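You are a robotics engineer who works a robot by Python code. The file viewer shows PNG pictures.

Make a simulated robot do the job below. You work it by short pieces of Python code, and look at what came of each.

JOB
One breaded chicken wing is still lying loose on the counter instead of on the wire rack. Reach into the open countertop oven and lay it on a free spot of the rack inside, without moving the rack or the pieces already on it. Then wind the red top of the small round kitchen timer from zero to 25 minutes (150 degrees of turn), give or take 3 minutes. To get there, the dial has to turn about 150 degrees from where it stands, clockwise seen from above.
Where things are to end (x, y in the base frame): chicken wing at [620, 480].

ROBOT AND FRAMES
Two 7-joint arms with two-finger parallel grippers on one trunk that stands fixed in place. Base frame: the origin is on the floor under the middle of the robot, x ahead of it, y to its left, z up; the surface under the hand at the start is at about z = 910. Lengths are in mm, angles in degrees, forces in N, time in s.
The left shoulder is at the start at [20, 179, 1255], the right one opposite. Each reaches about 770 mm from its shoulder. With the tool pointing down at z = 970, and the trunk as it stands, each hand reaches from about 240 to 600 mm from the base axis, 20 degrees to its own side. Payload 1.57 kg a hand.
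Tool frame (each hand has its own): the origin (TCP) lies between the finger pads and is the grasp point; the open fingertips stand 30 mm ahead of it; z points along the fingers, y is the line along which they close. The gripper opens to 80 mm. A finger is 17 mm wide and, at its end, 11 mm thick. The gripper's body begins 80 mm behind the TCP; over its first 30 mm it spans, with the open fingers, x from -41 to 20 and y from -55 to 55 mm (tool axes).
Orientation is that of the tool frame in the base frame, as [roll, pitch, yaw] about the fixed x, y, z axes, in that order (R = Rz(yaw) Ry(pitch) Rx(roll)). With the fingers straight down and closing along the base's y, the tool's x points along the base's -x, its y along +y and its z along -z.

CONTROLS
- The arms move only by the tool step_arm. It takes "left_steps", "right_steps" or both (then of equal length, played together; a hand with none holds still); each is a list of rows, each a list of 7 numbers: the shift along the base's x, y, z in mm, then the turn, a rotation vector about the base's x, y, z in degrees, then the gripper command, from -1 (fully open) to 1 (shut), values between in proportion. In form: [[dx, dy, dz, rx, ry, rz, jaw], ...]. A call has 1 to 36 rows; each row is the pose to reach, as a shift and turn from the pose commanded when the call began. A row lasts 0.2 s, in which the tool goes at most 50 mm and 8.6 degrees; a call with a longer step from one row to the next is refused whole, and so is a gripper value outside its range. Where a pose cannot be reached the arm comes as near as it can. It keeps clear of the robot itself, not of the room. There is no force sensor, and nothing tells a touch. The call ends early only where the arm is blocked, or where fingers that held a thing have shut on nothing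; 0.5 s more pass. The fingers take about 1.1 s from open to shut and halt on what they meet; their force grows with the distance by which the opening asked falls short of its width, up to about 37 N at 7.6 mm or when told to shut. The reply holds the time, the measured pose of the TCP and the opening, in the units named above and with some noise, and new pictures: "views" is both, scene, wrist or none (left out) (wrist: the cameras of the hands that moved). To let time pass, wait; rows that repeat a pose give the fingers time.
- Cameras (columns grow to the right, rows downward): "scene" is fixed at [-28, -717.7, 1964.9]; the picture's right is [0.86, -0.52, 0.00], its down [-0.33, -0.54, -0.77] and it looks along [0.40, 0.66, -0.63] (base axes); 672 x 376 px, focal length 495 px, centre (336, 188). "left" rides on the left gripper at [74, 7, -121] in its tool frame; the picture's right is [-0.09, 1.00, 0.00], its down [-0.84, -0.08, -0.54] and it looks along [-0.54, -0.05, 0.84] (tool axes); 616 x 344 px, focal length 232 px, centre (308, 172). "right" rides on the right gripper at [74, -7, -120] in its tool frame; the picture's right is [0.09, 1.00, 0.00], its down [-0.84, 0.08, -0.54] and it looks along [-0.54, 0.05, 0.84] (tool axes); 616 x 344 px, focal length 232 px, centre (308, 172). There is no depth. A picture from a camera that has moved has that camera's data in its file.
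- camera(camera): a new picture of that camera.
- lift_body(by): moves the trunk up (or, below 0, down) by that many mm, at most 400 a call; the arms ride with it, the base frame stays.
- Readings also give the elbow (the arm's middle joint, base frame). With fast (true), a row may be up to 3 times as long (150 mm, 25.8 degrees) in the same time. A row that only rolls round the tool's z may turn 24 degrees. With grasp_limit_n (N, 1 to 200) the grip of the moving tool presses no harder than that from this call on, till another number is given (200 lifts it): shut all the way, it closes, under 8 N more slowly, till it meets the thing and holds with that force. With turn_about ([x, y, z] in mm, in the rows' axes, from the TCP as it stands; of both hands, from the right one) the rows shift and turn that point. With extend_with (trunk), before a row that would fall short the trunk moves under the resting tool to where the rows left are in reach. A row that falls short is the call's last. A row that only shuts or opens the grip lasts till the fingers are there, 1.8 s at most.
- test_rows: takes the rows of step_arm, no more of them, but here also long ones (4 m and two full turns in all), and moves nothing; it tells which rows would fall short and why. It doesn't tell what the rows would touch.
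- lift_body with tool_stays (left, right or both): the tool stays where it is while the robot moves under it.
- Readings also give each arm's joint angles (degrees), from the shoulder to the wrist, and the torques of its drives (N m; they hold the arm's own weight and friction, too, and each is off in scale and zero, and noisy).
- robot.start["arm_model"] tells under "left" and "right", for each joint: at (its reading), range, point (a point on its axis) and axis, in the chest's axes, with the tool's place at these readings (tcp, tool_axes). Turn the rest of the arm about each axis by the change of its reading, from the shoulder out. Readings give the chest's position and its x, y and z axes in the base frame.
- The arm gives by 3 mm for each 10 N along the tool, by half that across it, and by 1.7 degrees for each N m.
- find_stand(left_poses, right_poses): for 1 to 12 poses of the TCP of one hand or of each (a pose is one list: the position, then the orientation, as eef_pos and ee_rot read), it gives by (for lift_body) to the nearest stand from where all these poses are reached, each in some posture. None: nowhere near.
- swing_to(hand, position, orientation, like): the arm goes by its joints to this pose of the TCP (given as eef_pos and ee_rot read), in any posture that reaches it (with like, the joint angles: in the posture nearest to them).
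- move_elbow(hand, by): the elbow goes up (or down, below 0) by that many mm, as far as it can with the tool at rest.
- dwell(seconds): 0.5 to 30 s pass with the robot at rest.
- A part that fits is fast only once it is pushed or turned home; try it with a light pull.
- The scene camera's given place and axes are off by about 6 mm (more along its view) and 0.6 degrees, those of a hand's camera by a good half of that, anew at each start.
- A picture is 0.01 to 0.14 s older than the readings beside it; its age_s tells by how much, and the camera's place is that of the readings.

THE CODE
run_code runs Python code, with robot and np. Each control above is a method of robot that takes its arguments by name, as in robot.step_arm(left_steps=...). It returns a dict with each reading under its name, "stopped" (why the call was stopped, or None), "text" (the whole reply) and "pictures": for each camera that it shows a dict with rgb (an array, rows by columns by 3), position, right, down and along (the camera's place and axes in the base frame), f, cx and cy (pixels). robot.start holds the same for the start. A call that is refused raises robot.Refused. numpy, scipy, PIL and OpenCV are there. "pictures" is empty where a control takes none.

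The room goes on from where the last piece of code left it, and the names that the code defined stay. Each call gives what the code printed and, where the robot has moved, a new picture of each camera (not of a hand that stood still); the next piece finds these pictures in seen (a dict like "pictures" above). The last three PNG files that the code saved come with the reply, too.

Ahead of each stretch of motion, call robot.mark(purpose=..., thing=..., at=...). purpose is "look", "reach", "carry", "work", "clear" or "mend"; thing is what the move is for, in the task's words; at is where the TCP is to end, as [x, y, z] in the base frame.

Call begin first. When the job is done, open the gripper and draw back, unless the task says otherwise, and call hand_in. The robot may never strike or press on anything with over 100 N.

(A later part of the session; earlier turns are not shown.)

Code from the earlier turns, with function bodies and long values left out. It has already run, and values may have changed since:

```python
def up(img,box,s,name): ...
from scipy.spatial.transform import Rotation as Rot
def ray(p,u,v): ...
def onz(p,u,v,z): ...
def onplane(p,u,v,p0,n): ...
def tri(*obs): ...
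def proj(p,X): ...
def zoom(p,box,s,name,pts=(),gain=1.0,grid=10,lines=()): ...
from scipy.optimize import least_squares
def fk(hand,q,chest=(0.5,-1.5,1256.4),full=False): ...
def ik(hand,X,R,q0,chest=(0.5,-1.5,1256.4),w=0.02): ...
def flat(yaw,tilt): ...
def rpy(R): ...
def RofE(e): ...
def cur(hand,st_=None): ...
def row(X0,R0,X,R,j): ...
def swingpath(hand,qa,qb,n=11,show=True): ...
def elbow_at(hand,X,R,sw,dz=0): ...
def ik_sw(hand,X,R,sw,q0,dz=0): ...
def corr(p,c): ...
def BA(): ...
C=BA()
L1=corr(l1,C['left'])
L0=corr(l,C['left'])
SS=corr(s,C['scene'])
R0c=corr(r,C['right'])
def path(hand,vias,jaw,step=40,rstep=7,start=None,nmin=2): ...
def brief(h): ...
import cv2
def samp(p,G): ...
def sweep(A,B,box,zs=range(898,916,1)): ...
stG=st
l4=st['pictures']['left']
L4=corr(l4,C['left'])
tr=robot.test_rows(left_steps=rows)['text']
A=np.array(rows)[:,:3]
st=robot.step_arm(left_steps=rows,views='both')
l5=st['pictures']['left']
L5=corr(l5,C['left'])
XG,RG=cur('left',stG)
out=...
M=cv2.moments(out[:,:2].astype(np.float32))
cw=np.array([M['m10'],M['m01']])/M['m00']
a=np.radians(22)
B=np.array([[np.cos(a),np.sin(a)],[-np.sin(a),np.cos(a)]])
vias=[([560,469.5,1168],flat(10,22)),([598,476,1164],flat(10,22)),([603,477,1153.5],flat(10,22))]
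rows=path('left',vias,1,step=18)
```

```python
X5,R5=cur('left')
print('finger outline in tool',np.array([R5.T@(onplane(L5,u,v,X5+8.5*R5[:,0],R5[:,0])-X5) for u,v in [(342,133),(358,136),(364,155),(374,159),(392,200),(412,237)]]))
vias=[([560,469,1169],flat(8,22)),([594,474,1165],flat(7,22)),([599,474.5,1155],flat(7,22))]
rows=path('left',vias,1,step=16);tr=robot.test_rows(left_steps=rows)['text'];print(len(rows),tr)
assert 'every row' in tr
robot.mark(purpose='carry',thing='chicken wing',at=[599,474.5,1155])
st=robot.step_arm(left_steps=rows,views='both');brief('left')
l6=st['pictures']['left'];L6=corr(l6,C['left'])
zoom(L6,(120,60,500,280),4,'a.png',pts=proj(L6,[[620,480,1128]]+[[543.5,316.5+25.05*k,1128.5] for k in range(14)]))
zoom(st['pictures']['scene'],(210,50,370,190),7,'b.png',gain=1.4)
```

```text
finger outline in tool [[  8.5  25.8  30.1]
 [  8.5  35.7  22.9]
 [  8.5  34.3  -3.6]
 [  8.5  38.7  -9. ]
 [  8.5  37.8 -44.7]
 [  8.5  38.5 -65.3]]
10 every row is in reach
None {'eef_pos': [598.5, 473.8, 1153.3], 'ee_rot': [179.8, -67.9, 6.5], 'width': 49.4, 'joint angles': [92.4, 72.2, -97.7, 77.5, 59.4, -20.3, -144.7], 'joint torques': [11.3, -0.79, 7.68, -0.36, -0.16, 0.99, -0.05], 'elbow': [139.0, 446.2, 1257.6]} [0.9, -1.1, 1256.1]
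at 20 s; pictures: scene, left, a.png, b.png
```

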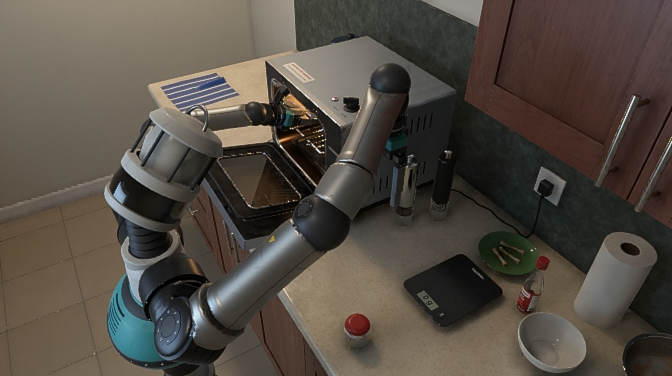

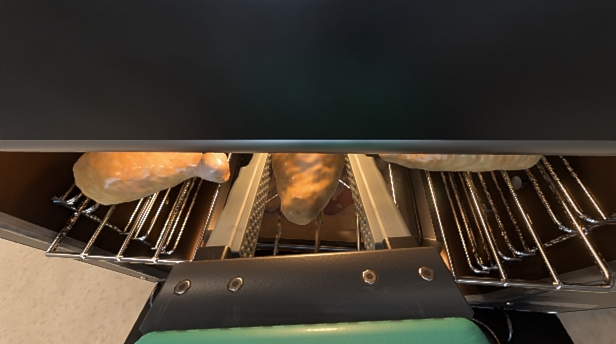

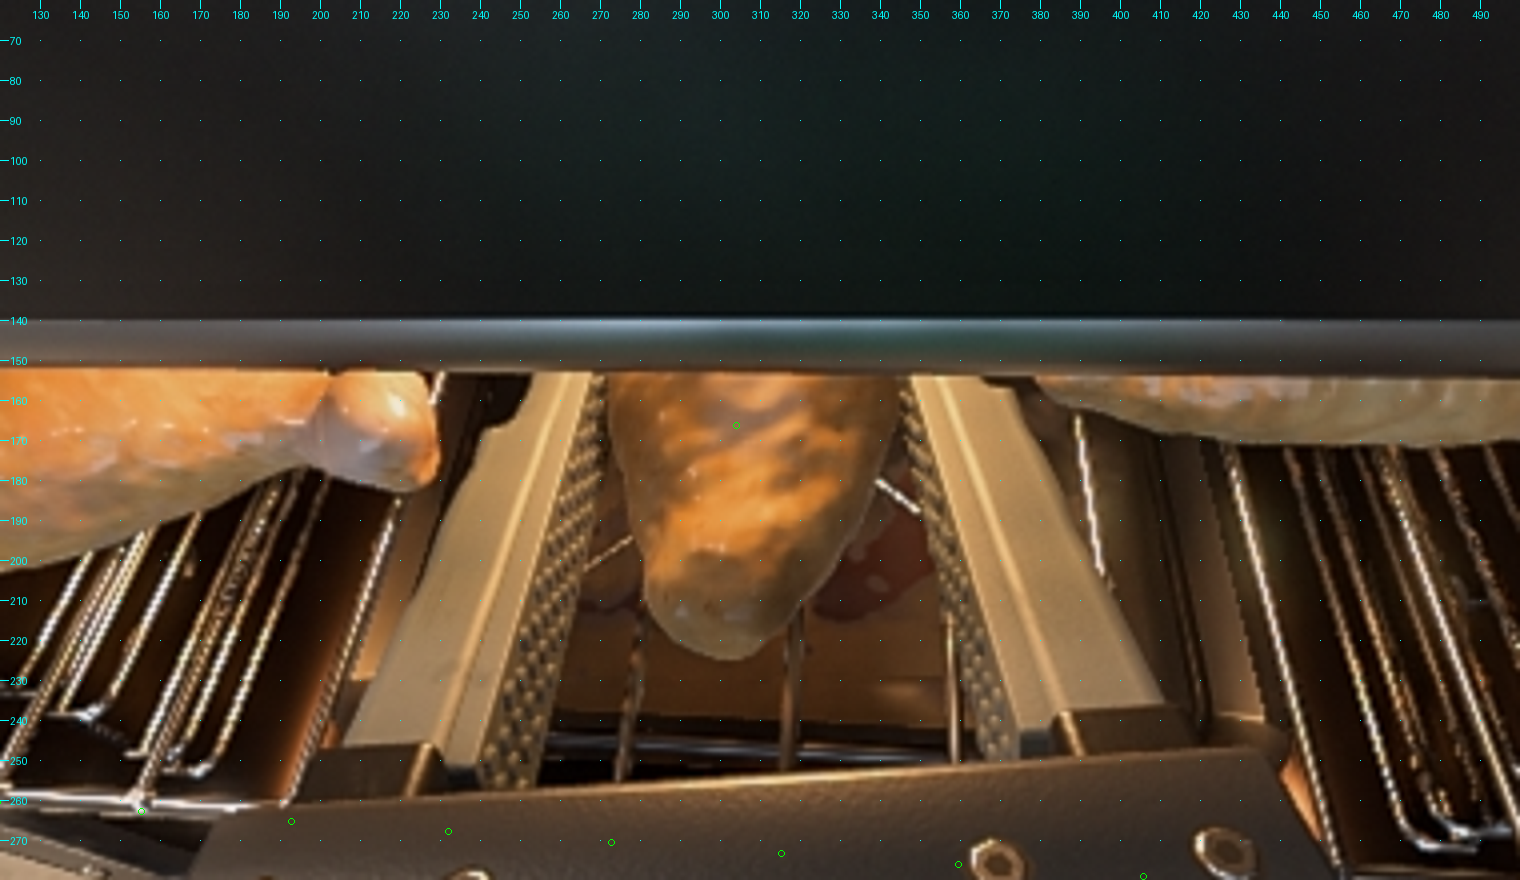

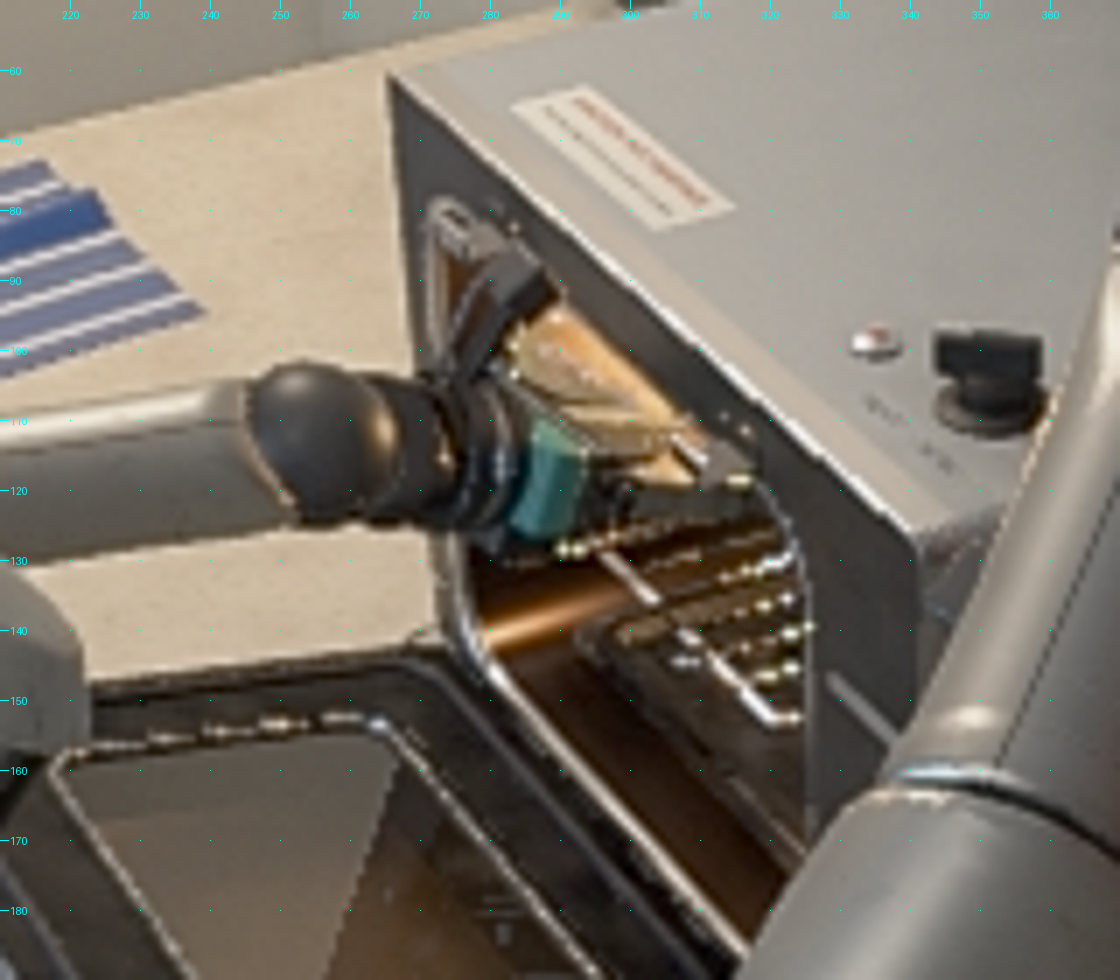

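```python
zoom(L6,(20,200,200,290),9,'a.png',pts=proj(L6,[[543.5,316.5+25.05*k,1128.5] for k in range(14)]))
zoom(L6,(436,220,616,310),9,'b.png',pts=proj(L6,[[543.5,316.5+25.05*k,1128.5] for k in range(14)]))
print(tri((L6,154.5,261),(L5,210.5,133.3),(L1,184,103)))
```

```text
(array([ 544.3,  568.2, 1128.6]), [0.3, 1.2, 1.3])
at 20 s; pictures: a.png, b.png
```

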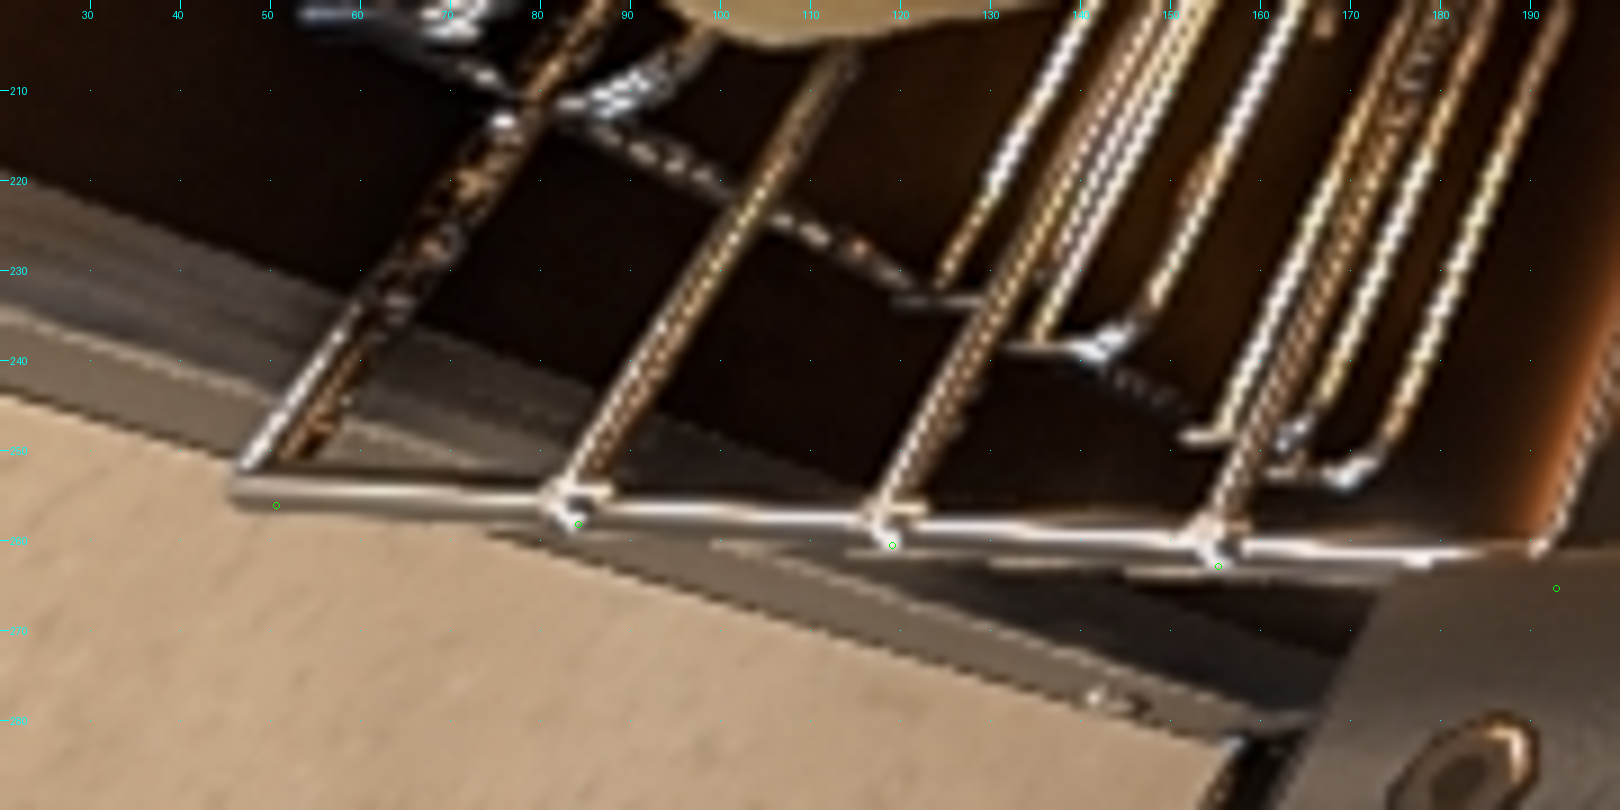

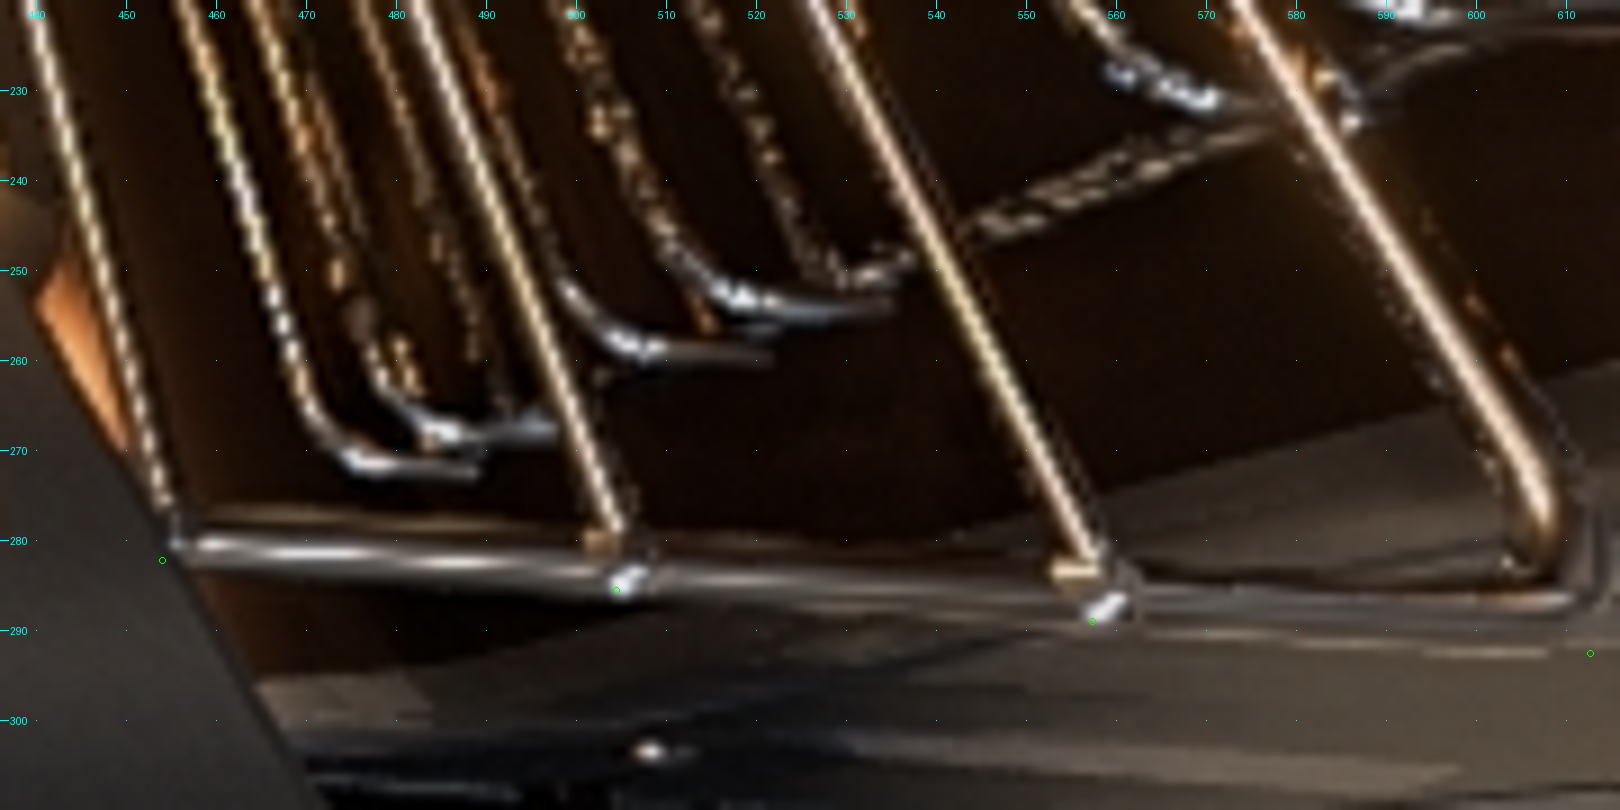

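```python
robot.mark(purpose='clear',thing='chicken wing',at=[480,460,1175])
rows=[[0,0,0,0,0,0,-0.5]]+path('left',[([565,470,1162],flat(7,22)),([480,460,1175],flat(8,22))],-0.5,step=22)
st=robot.step_arm(left_steps=rows,views='both');brief('left')
l7=st['pictures']['left'];L7=corr(l7,C['left'])
zoom(L7,(120,0,500,200),4,'a.png',pts=proj(L7,[[620,480,1144]]+[[543.5,316.5+25.05*k,1128.5] for k in range(14)]+[[594,528.7,1143.1],[621.2,426.3,1146.9]]))
zoom(st['pictures']['scene'],(210,50,370,190),7,'b.png',gain=1.4)
```

```text
None {'eef_pos': [479.7, 461.7, 1178.1], 'ee_rot': [180.0, -68.2, 8.2], 'width': 60.3, 'joint angles': [92.0, 95.8, -91.8, 109.9, 46.8, -31.0, -132.6], 'joint torques': [5.46, -0.87, 7.38, -0.03, -0.21, 0.69, 0.0], 'elbow': [18.4, 470.2, 1255.0]} [0.7, -1.1, 1256.1]
at 22 s; pictures: scene, left, a.png, b.png
```

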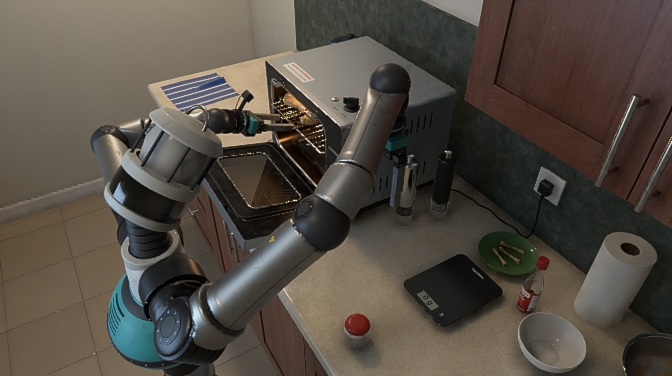

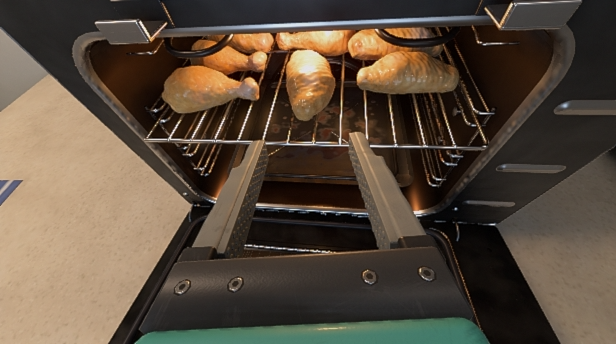

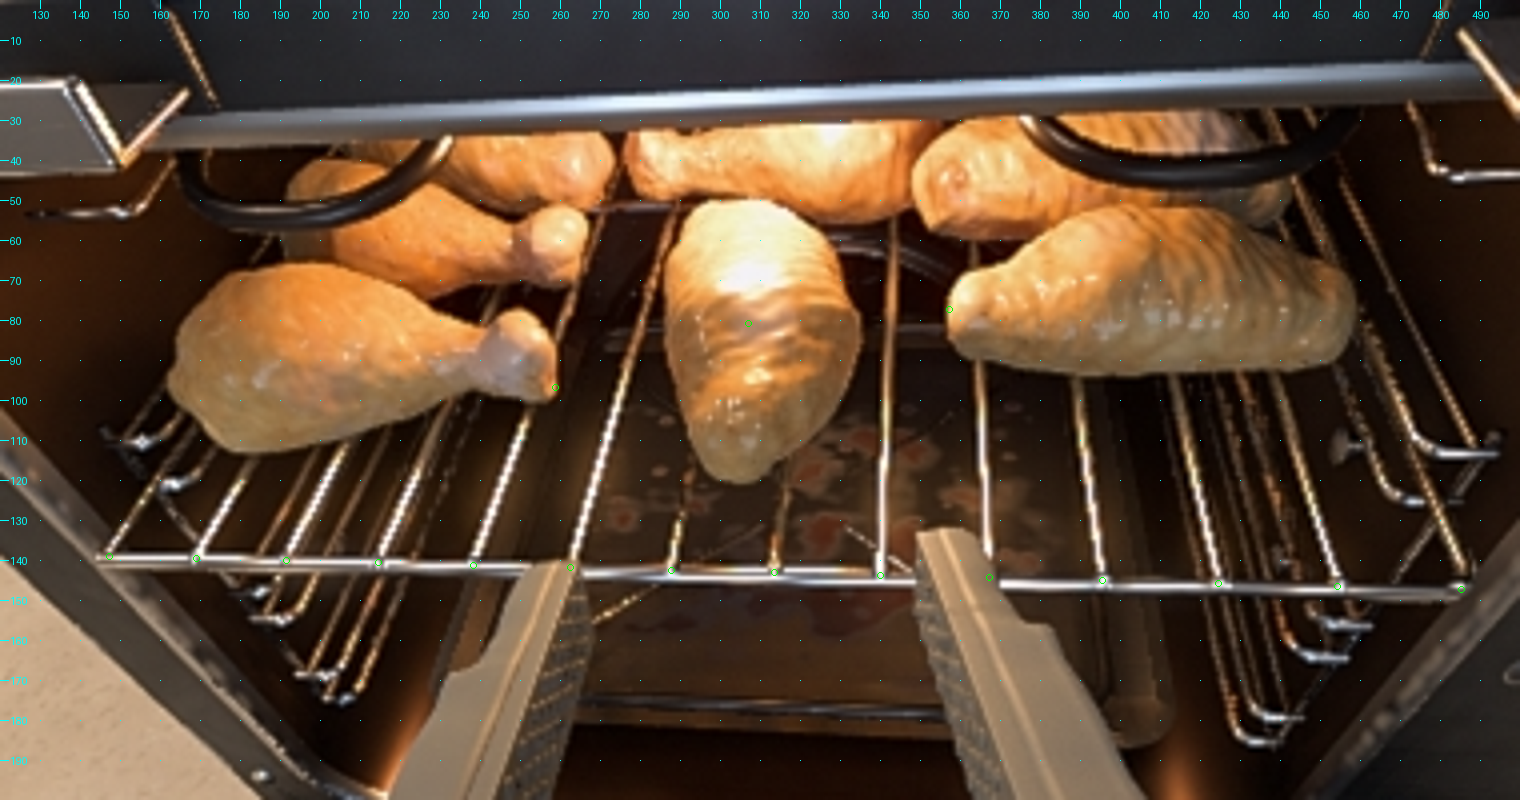

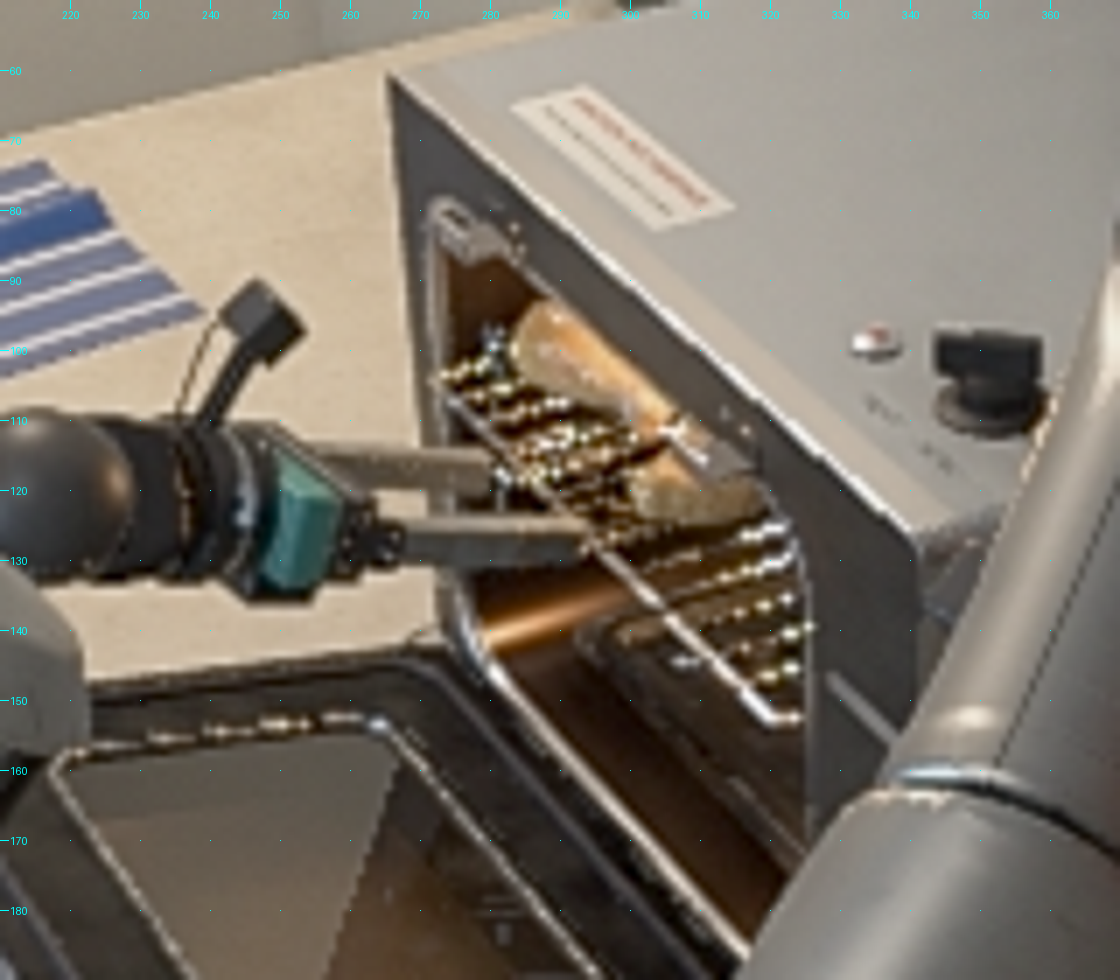

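```python
def circ(c,r,z,n=60):
    a=np.linspace(0,2*np.pi,n);return np.stack([c[0]+r*np.cos(a),c[1]+r*np.sin(a),np.full(n,z)],1)
tc=np.array([384.3,-138.6])
n=np.array([tc[0]+28,tc[1]+717.7,0]);n/=np.linalg.norm(n)
print('top',onplane(SS,357.5,321.5,[*tc,0],n),'rim',onplane(SS,345,325,[*tc,0],n),onplane(SS,370.3,325,[*tc,0],n))
for nm,v,rr in [('red low',336,31),('white low',339.7,32.5),('bottom',348.7,30)]: print(nm,onplane(SS,357.5,v,np.array([*tc,0])-n*rr,n))
def down(yaw): return Rot.from_euler('z',yaw,degrees=True).as_matrix()@np.diag([-1.,1,-1])
q=np.array(st['right_joint angles'])
for sw in (160,140,120,100,80):
    q,E,e=ik_sw('right',np.array([*tc,972]),down(0),sw,q);print(sw,q,E,round(e,1))
rows=path('right',[([*tc,1040],down(0)),([*tc,972],down(0)),([*tc,972],down(-75)),([*tc,972],down(-152))],-1,step=60,rstep=15)
print(len(rows),robot.test_rows(right_steps=rows)['text'])
zoom(L0,(95,55,155,105),16,'a.png')
```

```text
top [ 384.4 -138.7  970.5] rim [ 360.4 -121.5  953.3] [ 409.7 -156.6  959.9]
red low [ 367.9 -164.9  957.4]
white low [ 367.4 -166.4  944.6]
bottom [ 369.7 -165.1  903.3]
160 [ 127.3   10.3 -163.1  108.4  -45.1   28.2 -136.1] [ 266.  -224.6 1409.3] 0.0
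140 [ 120.6   24.5 -148.5  108.4  -69.    42.4 -120.4] [ 266.1 -288.2 1373.5] 0.0
120 [ 108.8   36.4 -129.9  108.4  -83.3   58.7 -115.2] [ 260.4 -336.1 1318.8] 0.0
100 [  90.7   43.8 -105.7  108.4  -94.4   75.5 -114.8] [ 249.7 -362.4 1251.6] 0.0
80 [  69.    44.3  -77.9  108.4 -105.1   92.  -117.7] [ 235.3 -364.1 1180.1] 0.0
19 every row is in reach
at 22 s; pictures: scene, a.png
```

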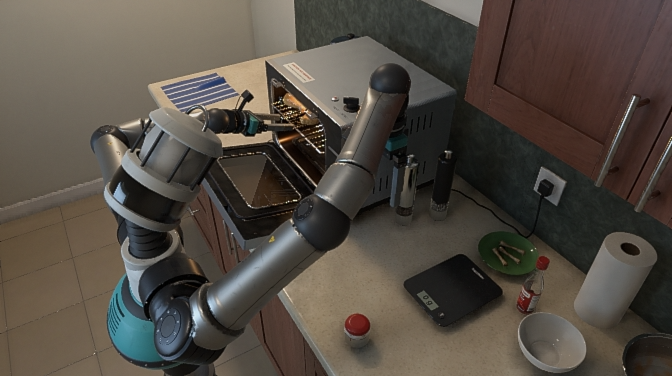

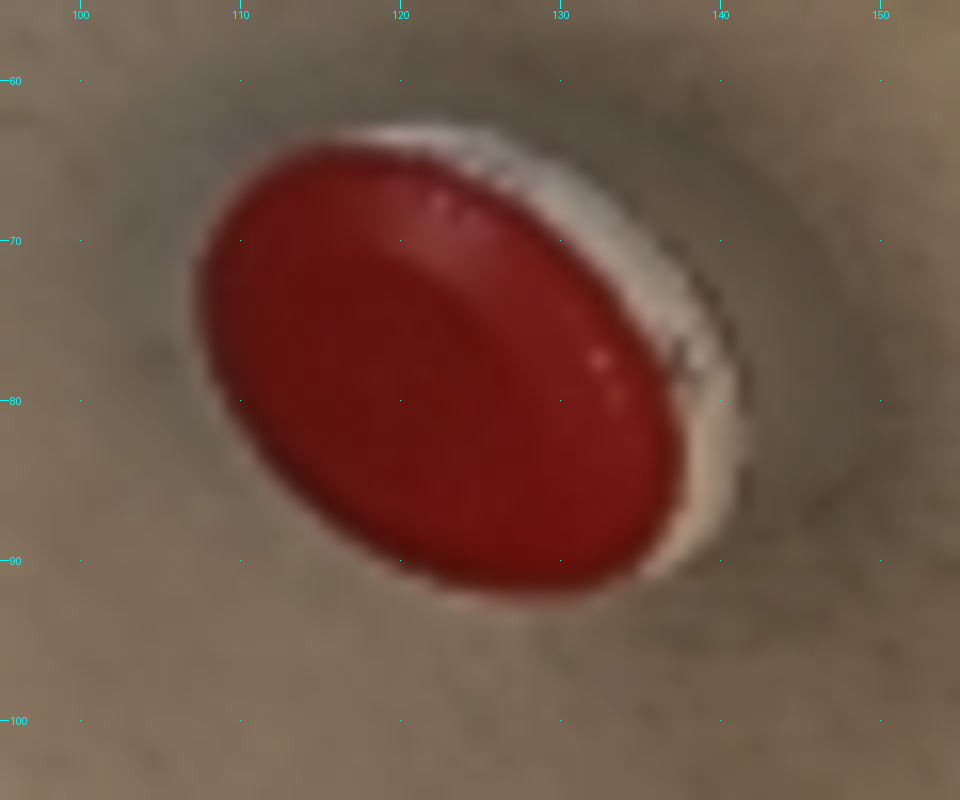

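```python
rr=path('right',[([*tc,1028],down(0))],-1,step=42)
lr=path('left',[([440,410,1195],flat(10,24))],[-0.5,-1],step=12)
lr+= [lr[-1]]*(len(rr)-len(lr))
tr=robot.test_rows(right_steps=rr,left_steps=lr)['text'];print(len(rr),len(lr),tr);assert 'every row' in tr
robot.mark(purpose='reach',thing='red top of the kitchen timer',at=[384.3,-138.6,978])
st=robot.step_arm(right_steps=rr,left_steps=lr,views='both');brief('left');brief('right')
r1=st['pictures']['right'];R1=corr(r1,C['right'])
zoom(R1,(220,50,400,200),8,'a.png',gain=1.3)
zoom(R1,(220,50,400,200),6,'b.png',gain=1.3,lines=[proj(R1,circ(tc,31,958)),proj(R1,circ(tc,32,945))])
```

```text
10 10 every row is in reach
None {'eef_pos': [441.7, 408.1, 1193.0], 'ee_rot': [-179.4, -66.0, 9.2], 'width': 79.7, 'joint angles': [94.0, 99.5, -88.7, 126.2, 43.0, -45.8, -124.0], 'joint torques': [5.16, -1.29, 6.42, 0.12, -0.53, 0.55, 0.04], 'elbow': [1.7, 472.5, 1255.3]} [0.8, -1.1, 1256.4]
None {'eef_pos': [385.8, -137.9, 1028.3], 'ee_rot': [180.0, 0.0, -180.0], 'width': 80.0, 'joint angles': [111.2, 40.8, -120.8, 109.8, -79.9, 69.4, -117.1], 'joint torques': [11.14, -0.85, 5.42, -1.37, 0.01, -0.06, 0.04], 'elbow': [245.2, -350.8, 1329.2]} [0.8, -1.1, 1256.4]
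at 24 s; pictures: scene, right, left, a.png, b.png
```

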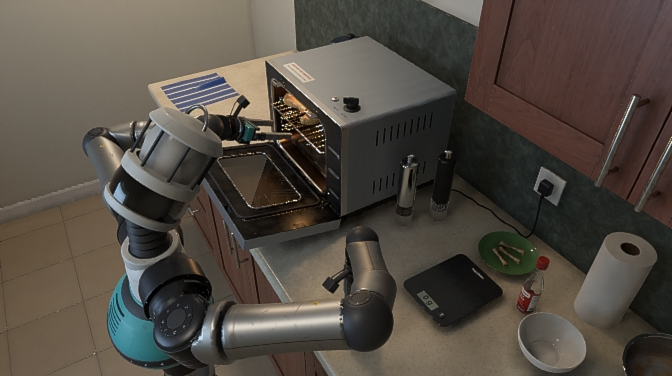

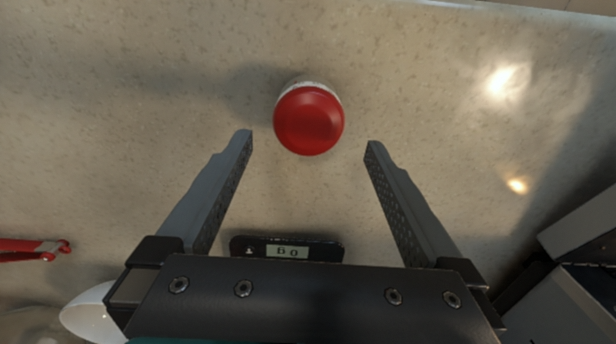

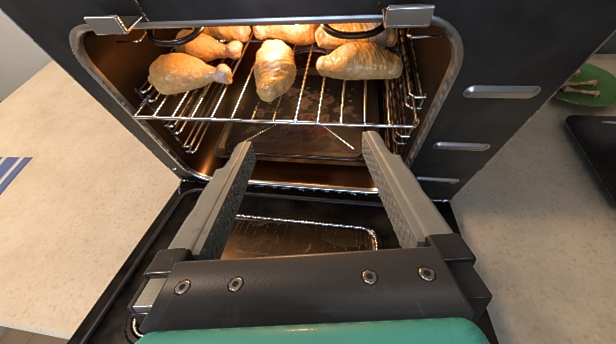

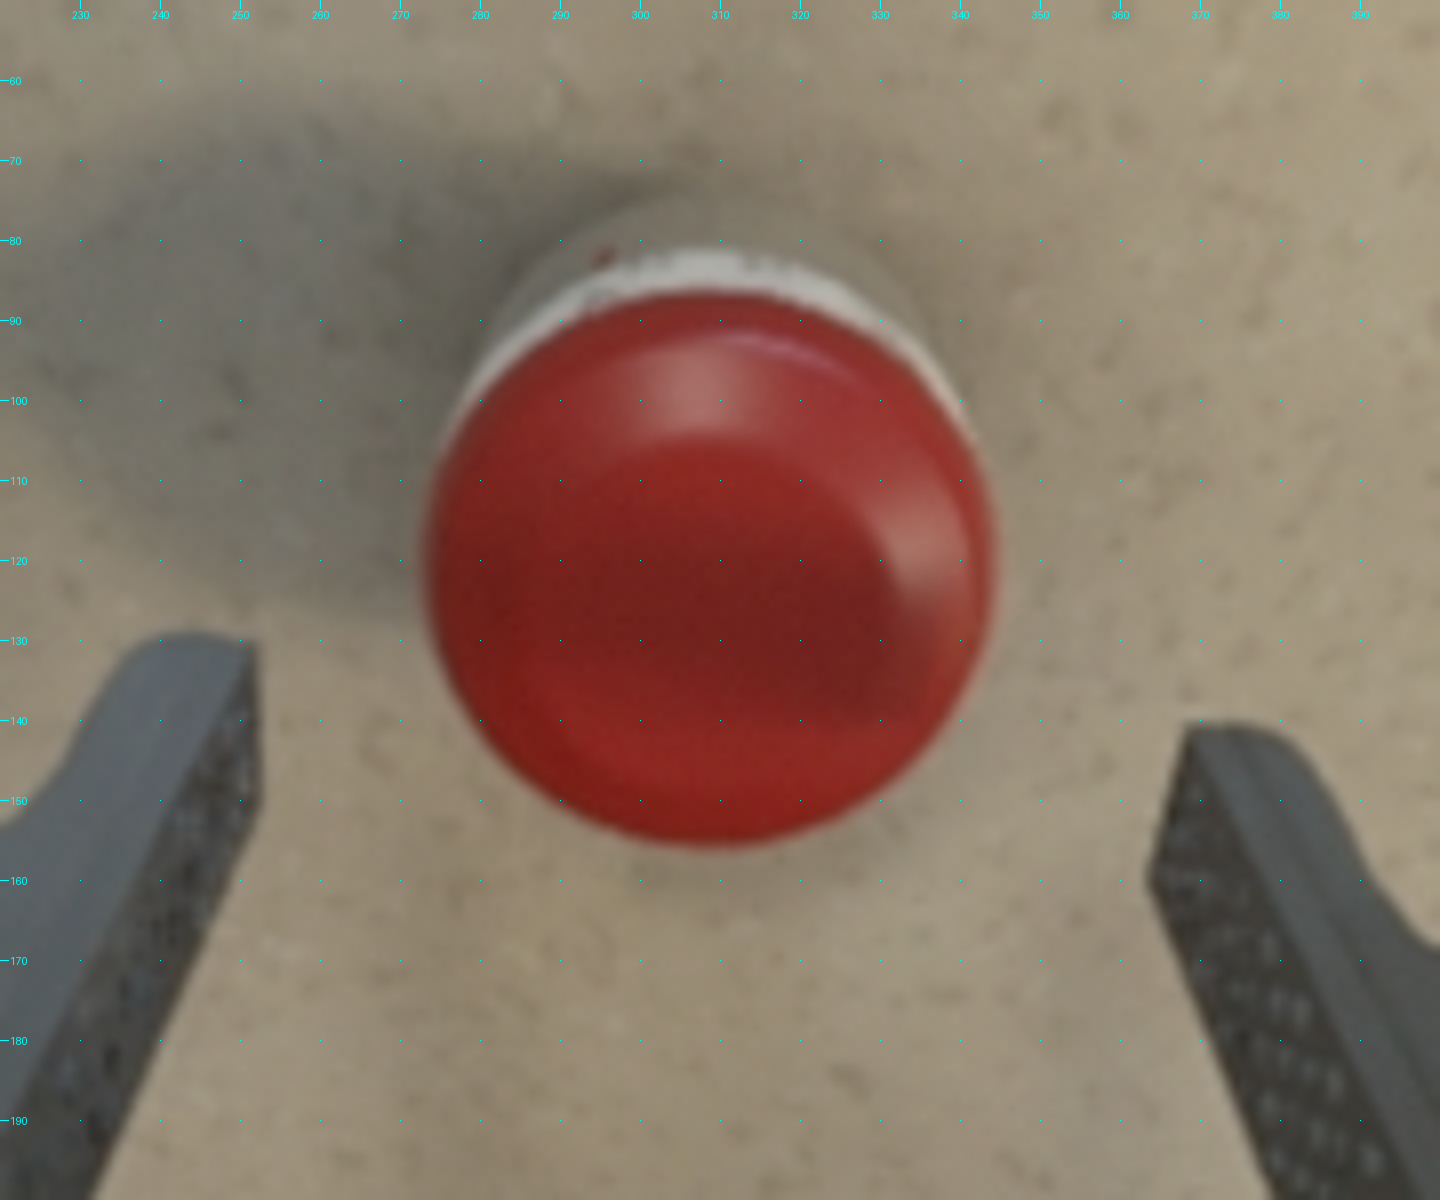

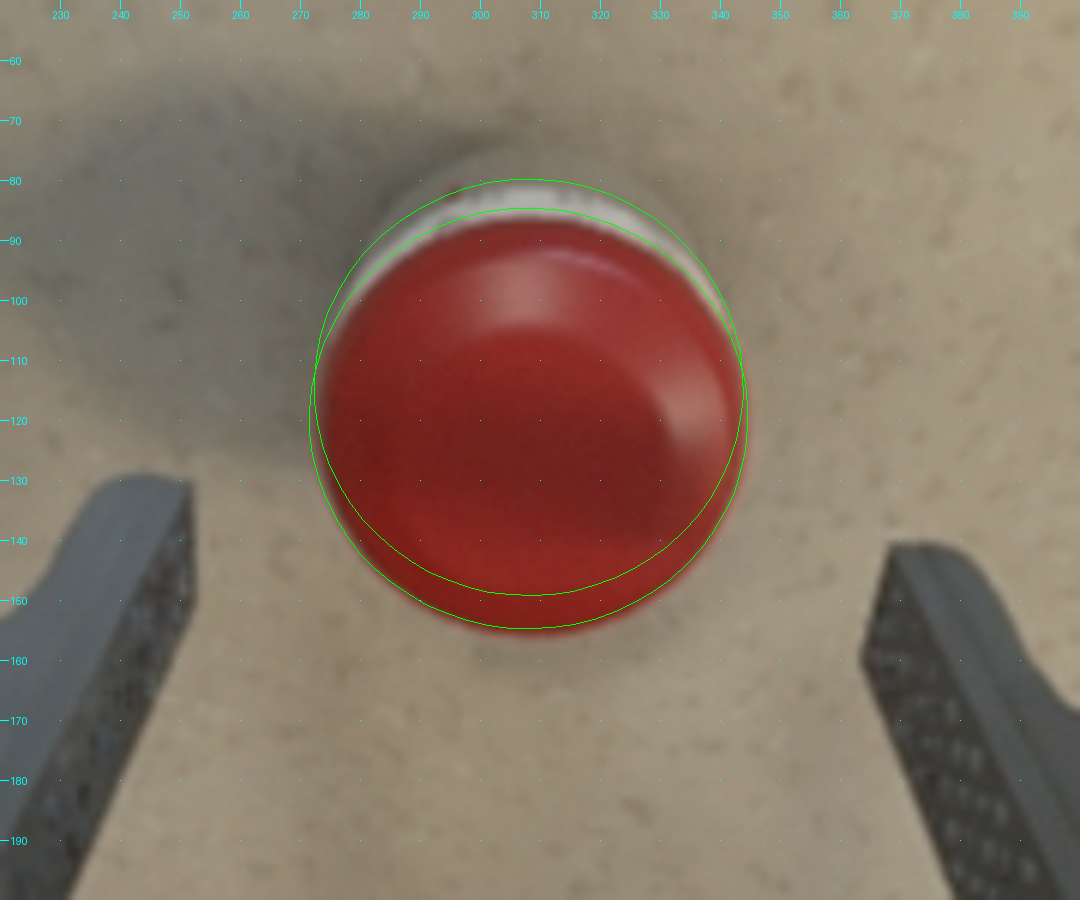

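```python
def redfit(p,z=959):
    a=np.asarray(p['rgb']).astype(float);m=((a[...,0]>1.9*a[...,1])&(a[...,0]>50)).astype(np.uint8)
    u,v=proj(p,[*tc,962]).astype(int);n_,lab=cv2.connectedComponents(m);m=(lab==lab[v,u]).astype(np.uint8)
    c=max(cv2.findContours(m,cv2.RETR_EXTERNAL,cv2.CHAIN_APPROX_NONE)[0],key=len)[:,0]+.5
    Q=np.array([onz(p,u,v,z)[:2] for u,v in c])
    return least_squares(lambda x:np.linalg.norm(Q-x[:2],axis=1)-x[2],[*tc,30],loss='soft_l1').x
f1=redfit(R1);print(f1,redfit(R0c),redfit(L0),redfit(SS))
Xr,Rr=cur('right')
print('tips',proj(R1,[Xr+Rr@np.array(v) for v in [(8.5,-40,30),(-8.5,-40,30),(8.5,40,30),(-8.5,40,30)]]))
mk=tri((R1,295.3,82.3),(SS,350.5,339.5));print('mark',mk,np.degrees(np.arctan2(*(mk[0][:2]-f1[:2])[::-1])))
rows=path('right',[([385.2,-138.0,979],down(0))],-1,step=20)
rows.append(rows[-1][:6]+[1.0])
st=robot.step_arm(right_steps=rows,grasp_limit_n=20,views='both');brief('right')
stT=st
r2=st['pictures']['right'];R2=corr(r2,C['right'])
zoom(R2,(220,70,400,220),8,'a.png',gain=1.3,pts=proj(R2,[mk[0]]))
print(redfit(R2))
```

```text
[ 385.1 -138.    29.9] [ 385.5 -137.9   28.7] [ 386.2 -137.7   29.5] [ 384.3 -139.8   29. ]
tips [[251.6 129.5]
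 [252.5 151.6]
 [367.2 139.4]
 [361.9 160.5]]
mark (array([ 357.2, -152.2,  935.1]), [0.2, 0.2]) -153.020937741341
None {'eef_pos': [383.6, -137.9, 977.9], 'ee_rot': [-179.9, 0.0, -180.0], 'width': 61.0, 'joint angles': [105.6, 39.1, -124.0, 108.7, -85.5, 63.7, -115.0], 'joint torques': [11.23, -0.8, 5.22, -0.86, 0.05, -0.02, 0.03], 'elbow': [256.6, -344.9, 1306.0]} [0.8, -1.1, 1256.6]
[ 385.5 -136.5   30.1]
at 27 s; pictures: scene, right, a.png
```

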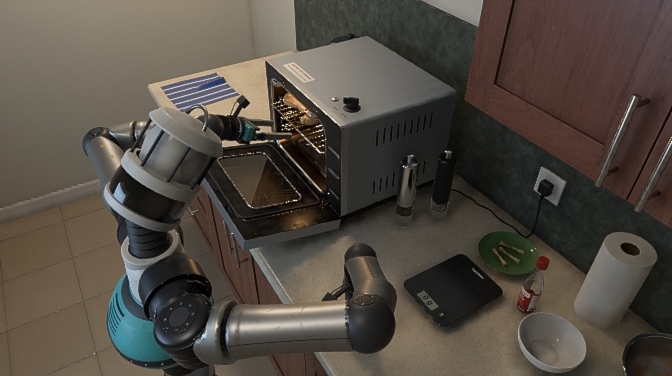

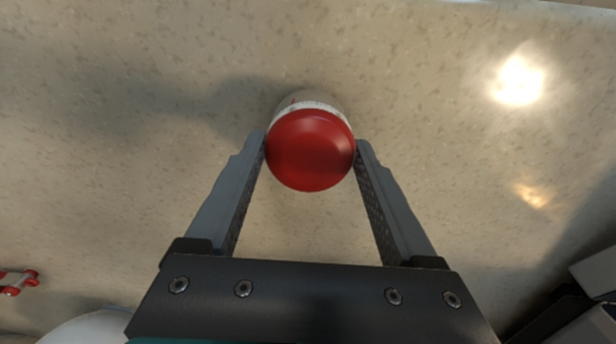

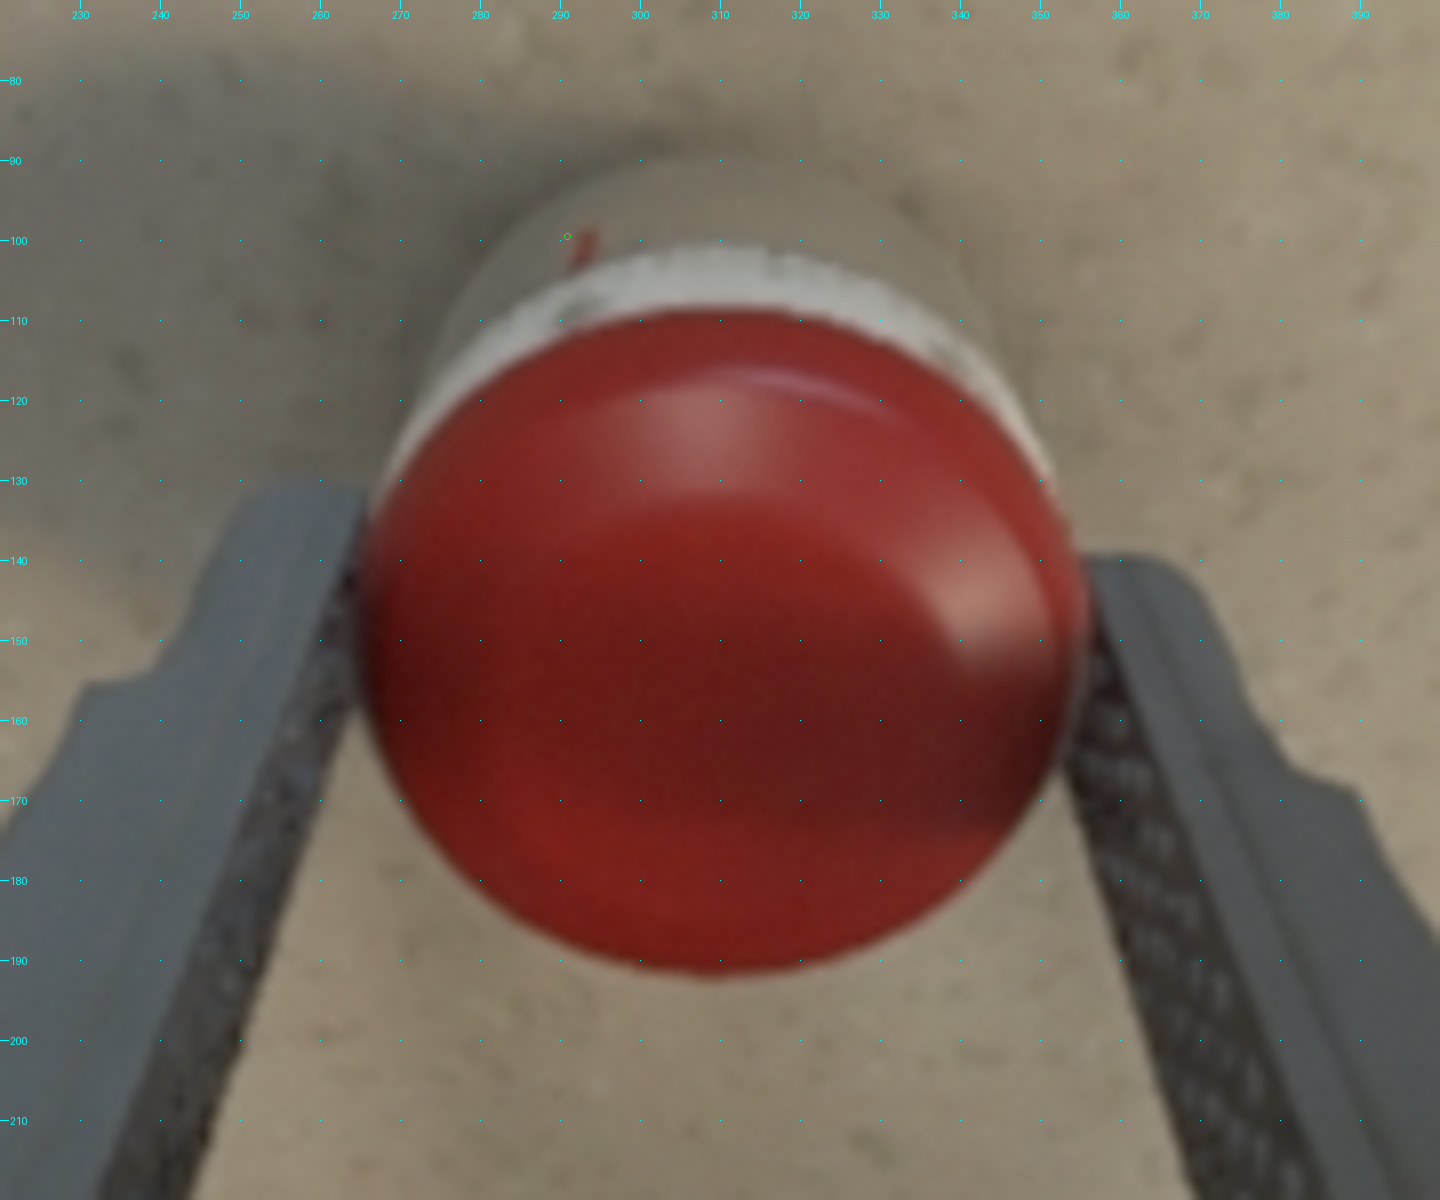

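```python
robot.mark(purpose='work',thing='red top of the kitchen timer',at=[385,-138,977])
rows=[[0,0,-1,0,0,-a,1] for a in (3,12,22)]
st=robot.step_arm(right_steps=rows,turn_about=[1.6,0.5,0],views='both');brief('right')
r3=st['pictures']['right'];R3=corr(r3,C['right'])
zoom(R3,(220,70,400,220),8,'a.png',gain=1.3,pts=proj(R3,[mk[0]]))
print(redfit(R3))
```

```text
None {'eef_pos': [384.2, -137.3, 978.1], 'ee_rot': [-179.9, -0.1, 157.9], 'width': 60.9, 'joint angles': [105.3, 38.9, -123.8, 108.4, -85.4, 63.9, -93.1], 'joint torques': [10.47, -0.86, 4.98, -0.8, -0.18, -0.2, 0.08], 'elbow': [255.6, -342.6, 1304.3]} [0.4, -0.3, 1256.4]
[ 387.7 -137.5   30.6]
at 28 s; pictures: scene, right, a.png
```

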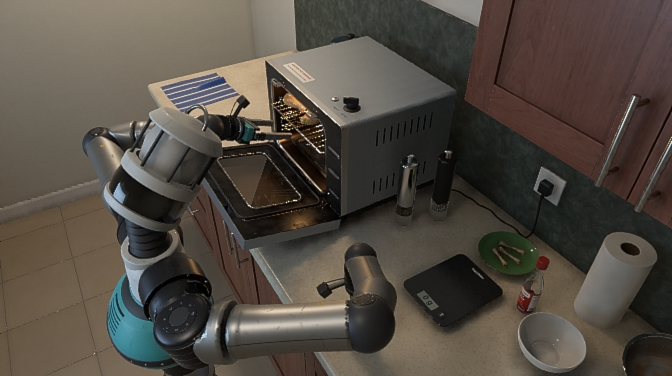

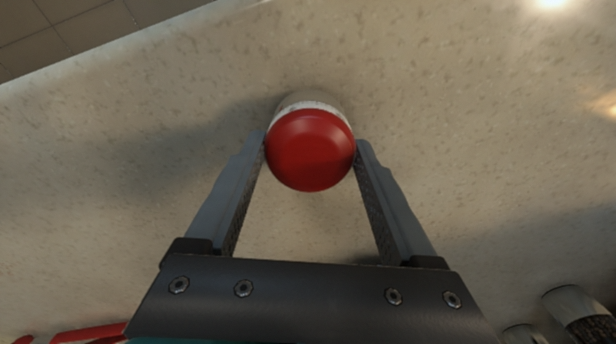

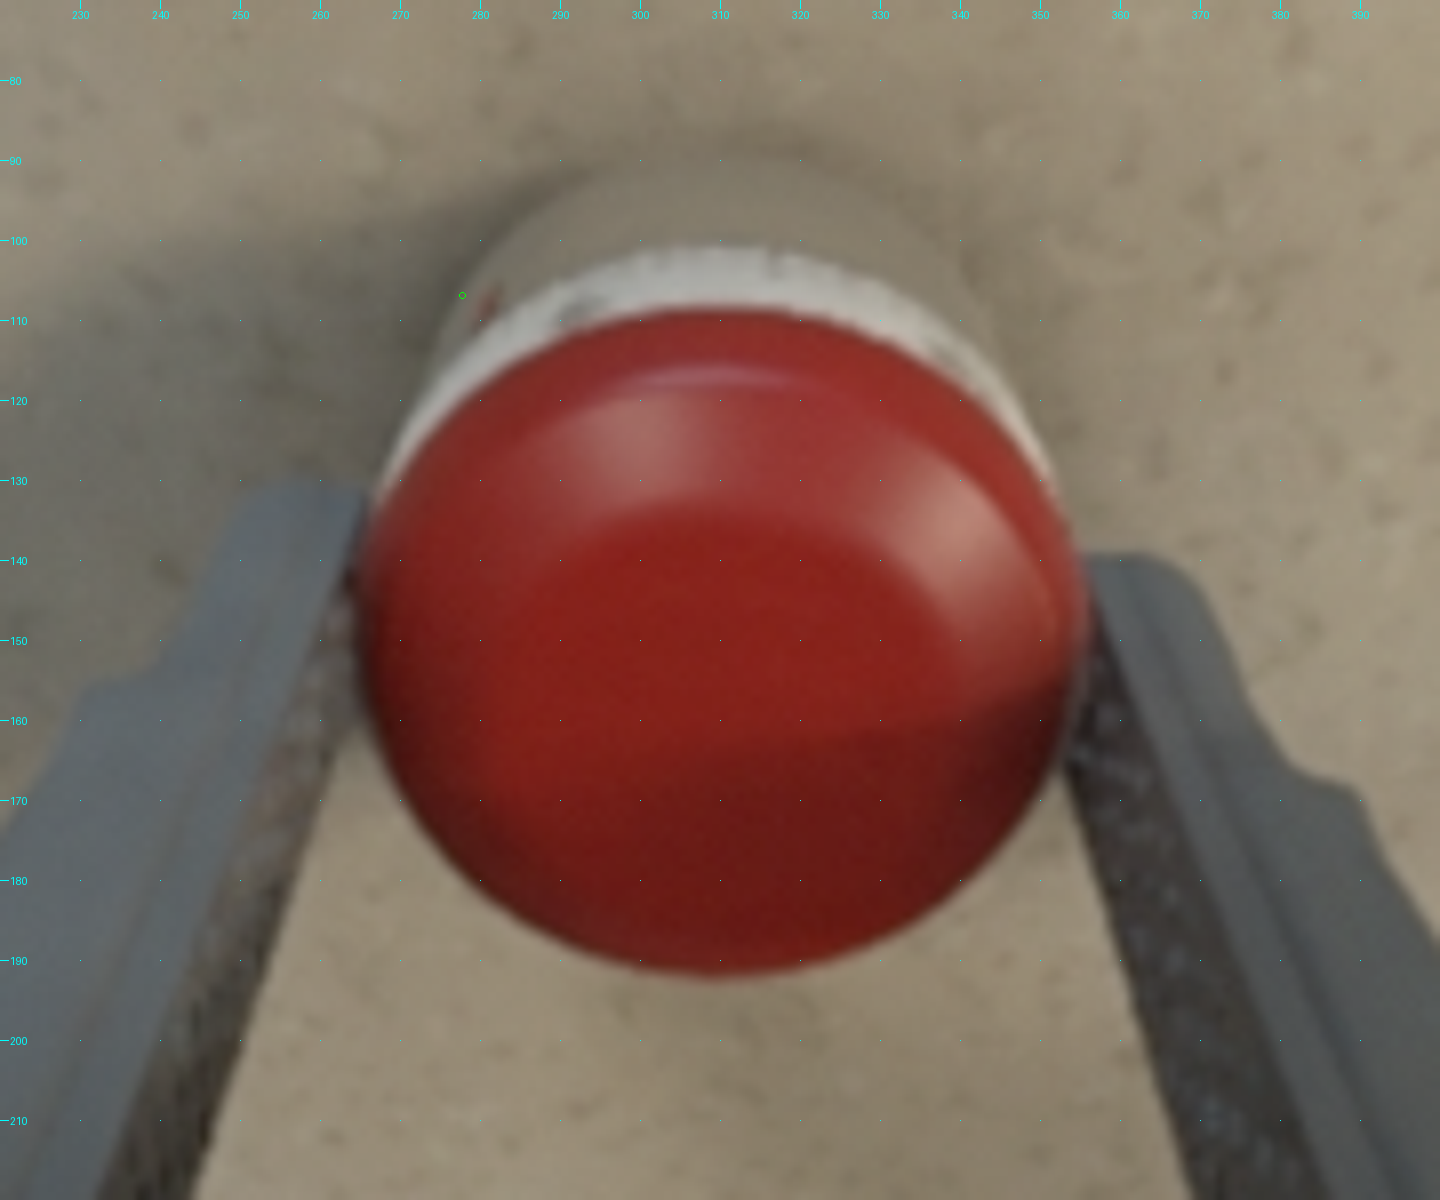

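```python
def az(p,u,v,c,z=935.1):
    X=onz(p,u,v,z);return np.degrees(np.arctan2(X[1]-c[1],X[0]-c[0])),np.hypot(*(X[:2]-c[:2]))
X2,Rt2=cur('right',stT);X3,Rt3=cur('right')
c3=redfit(R3);off=Rt3.T@(np.r_[c3[:2],959]-X3);c2=X2+Rt2@off
a2=az(R2,293,101,c2);a3=az(R3,280.7,108.3,c3);print(a2,a3,off)
assert abs(a2[0]-a3[0])<4
rem=150-22.1+(a2[0]-a3[0])+0.5;print(rem)
w=np.array([.4,.8]+[1]*9+[.7,.3]);ang=np.cumsum(w)/w.sum()*rem
rows=[[0,0,-0.7,0,0,-float(a),1] for a in ang]
ta=Rt3@np.array([-2.5,0.5,0])
st=robot.step_arm(right_steps=rows,turn_about=[float(ta[0]),float(ta[1]),0],views='both');brief('right')
r4=st['pictures']['right'];R4=corr(r4,C['right'])
zoom(R4,(220,70,400,220),8,'a.png',gain=1.3)
print(redfit(R4))
```

```text
(np.float64(-154.30426302690083), np.float64(32.17523846063823)) (np.float64(-155.74790930281844), np.float64(31.788753793253367)) [-3.4  1.1 19.1]
129.84364627591762
None {'eef_pos': [388.5, -134.5, 977.9], 'ee_rot': [-179.9, 0.1, 28.3], 'width': 60.9, 'joint angles': [105.5, 38.3, -123.8, 107.4, -84.8, 63.6, 35.9], 'joint torques': [10.43, -0.33, 4.53, -1.24, -0.26, -0.06, 0.06], 'elbow': [258.6, -340.8, 1303.9]} [-0.4, 0.1, 1255.0]
[ 391.6 -138.1   28.8]
at 31 s; pictures: scene, right, a.png
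```

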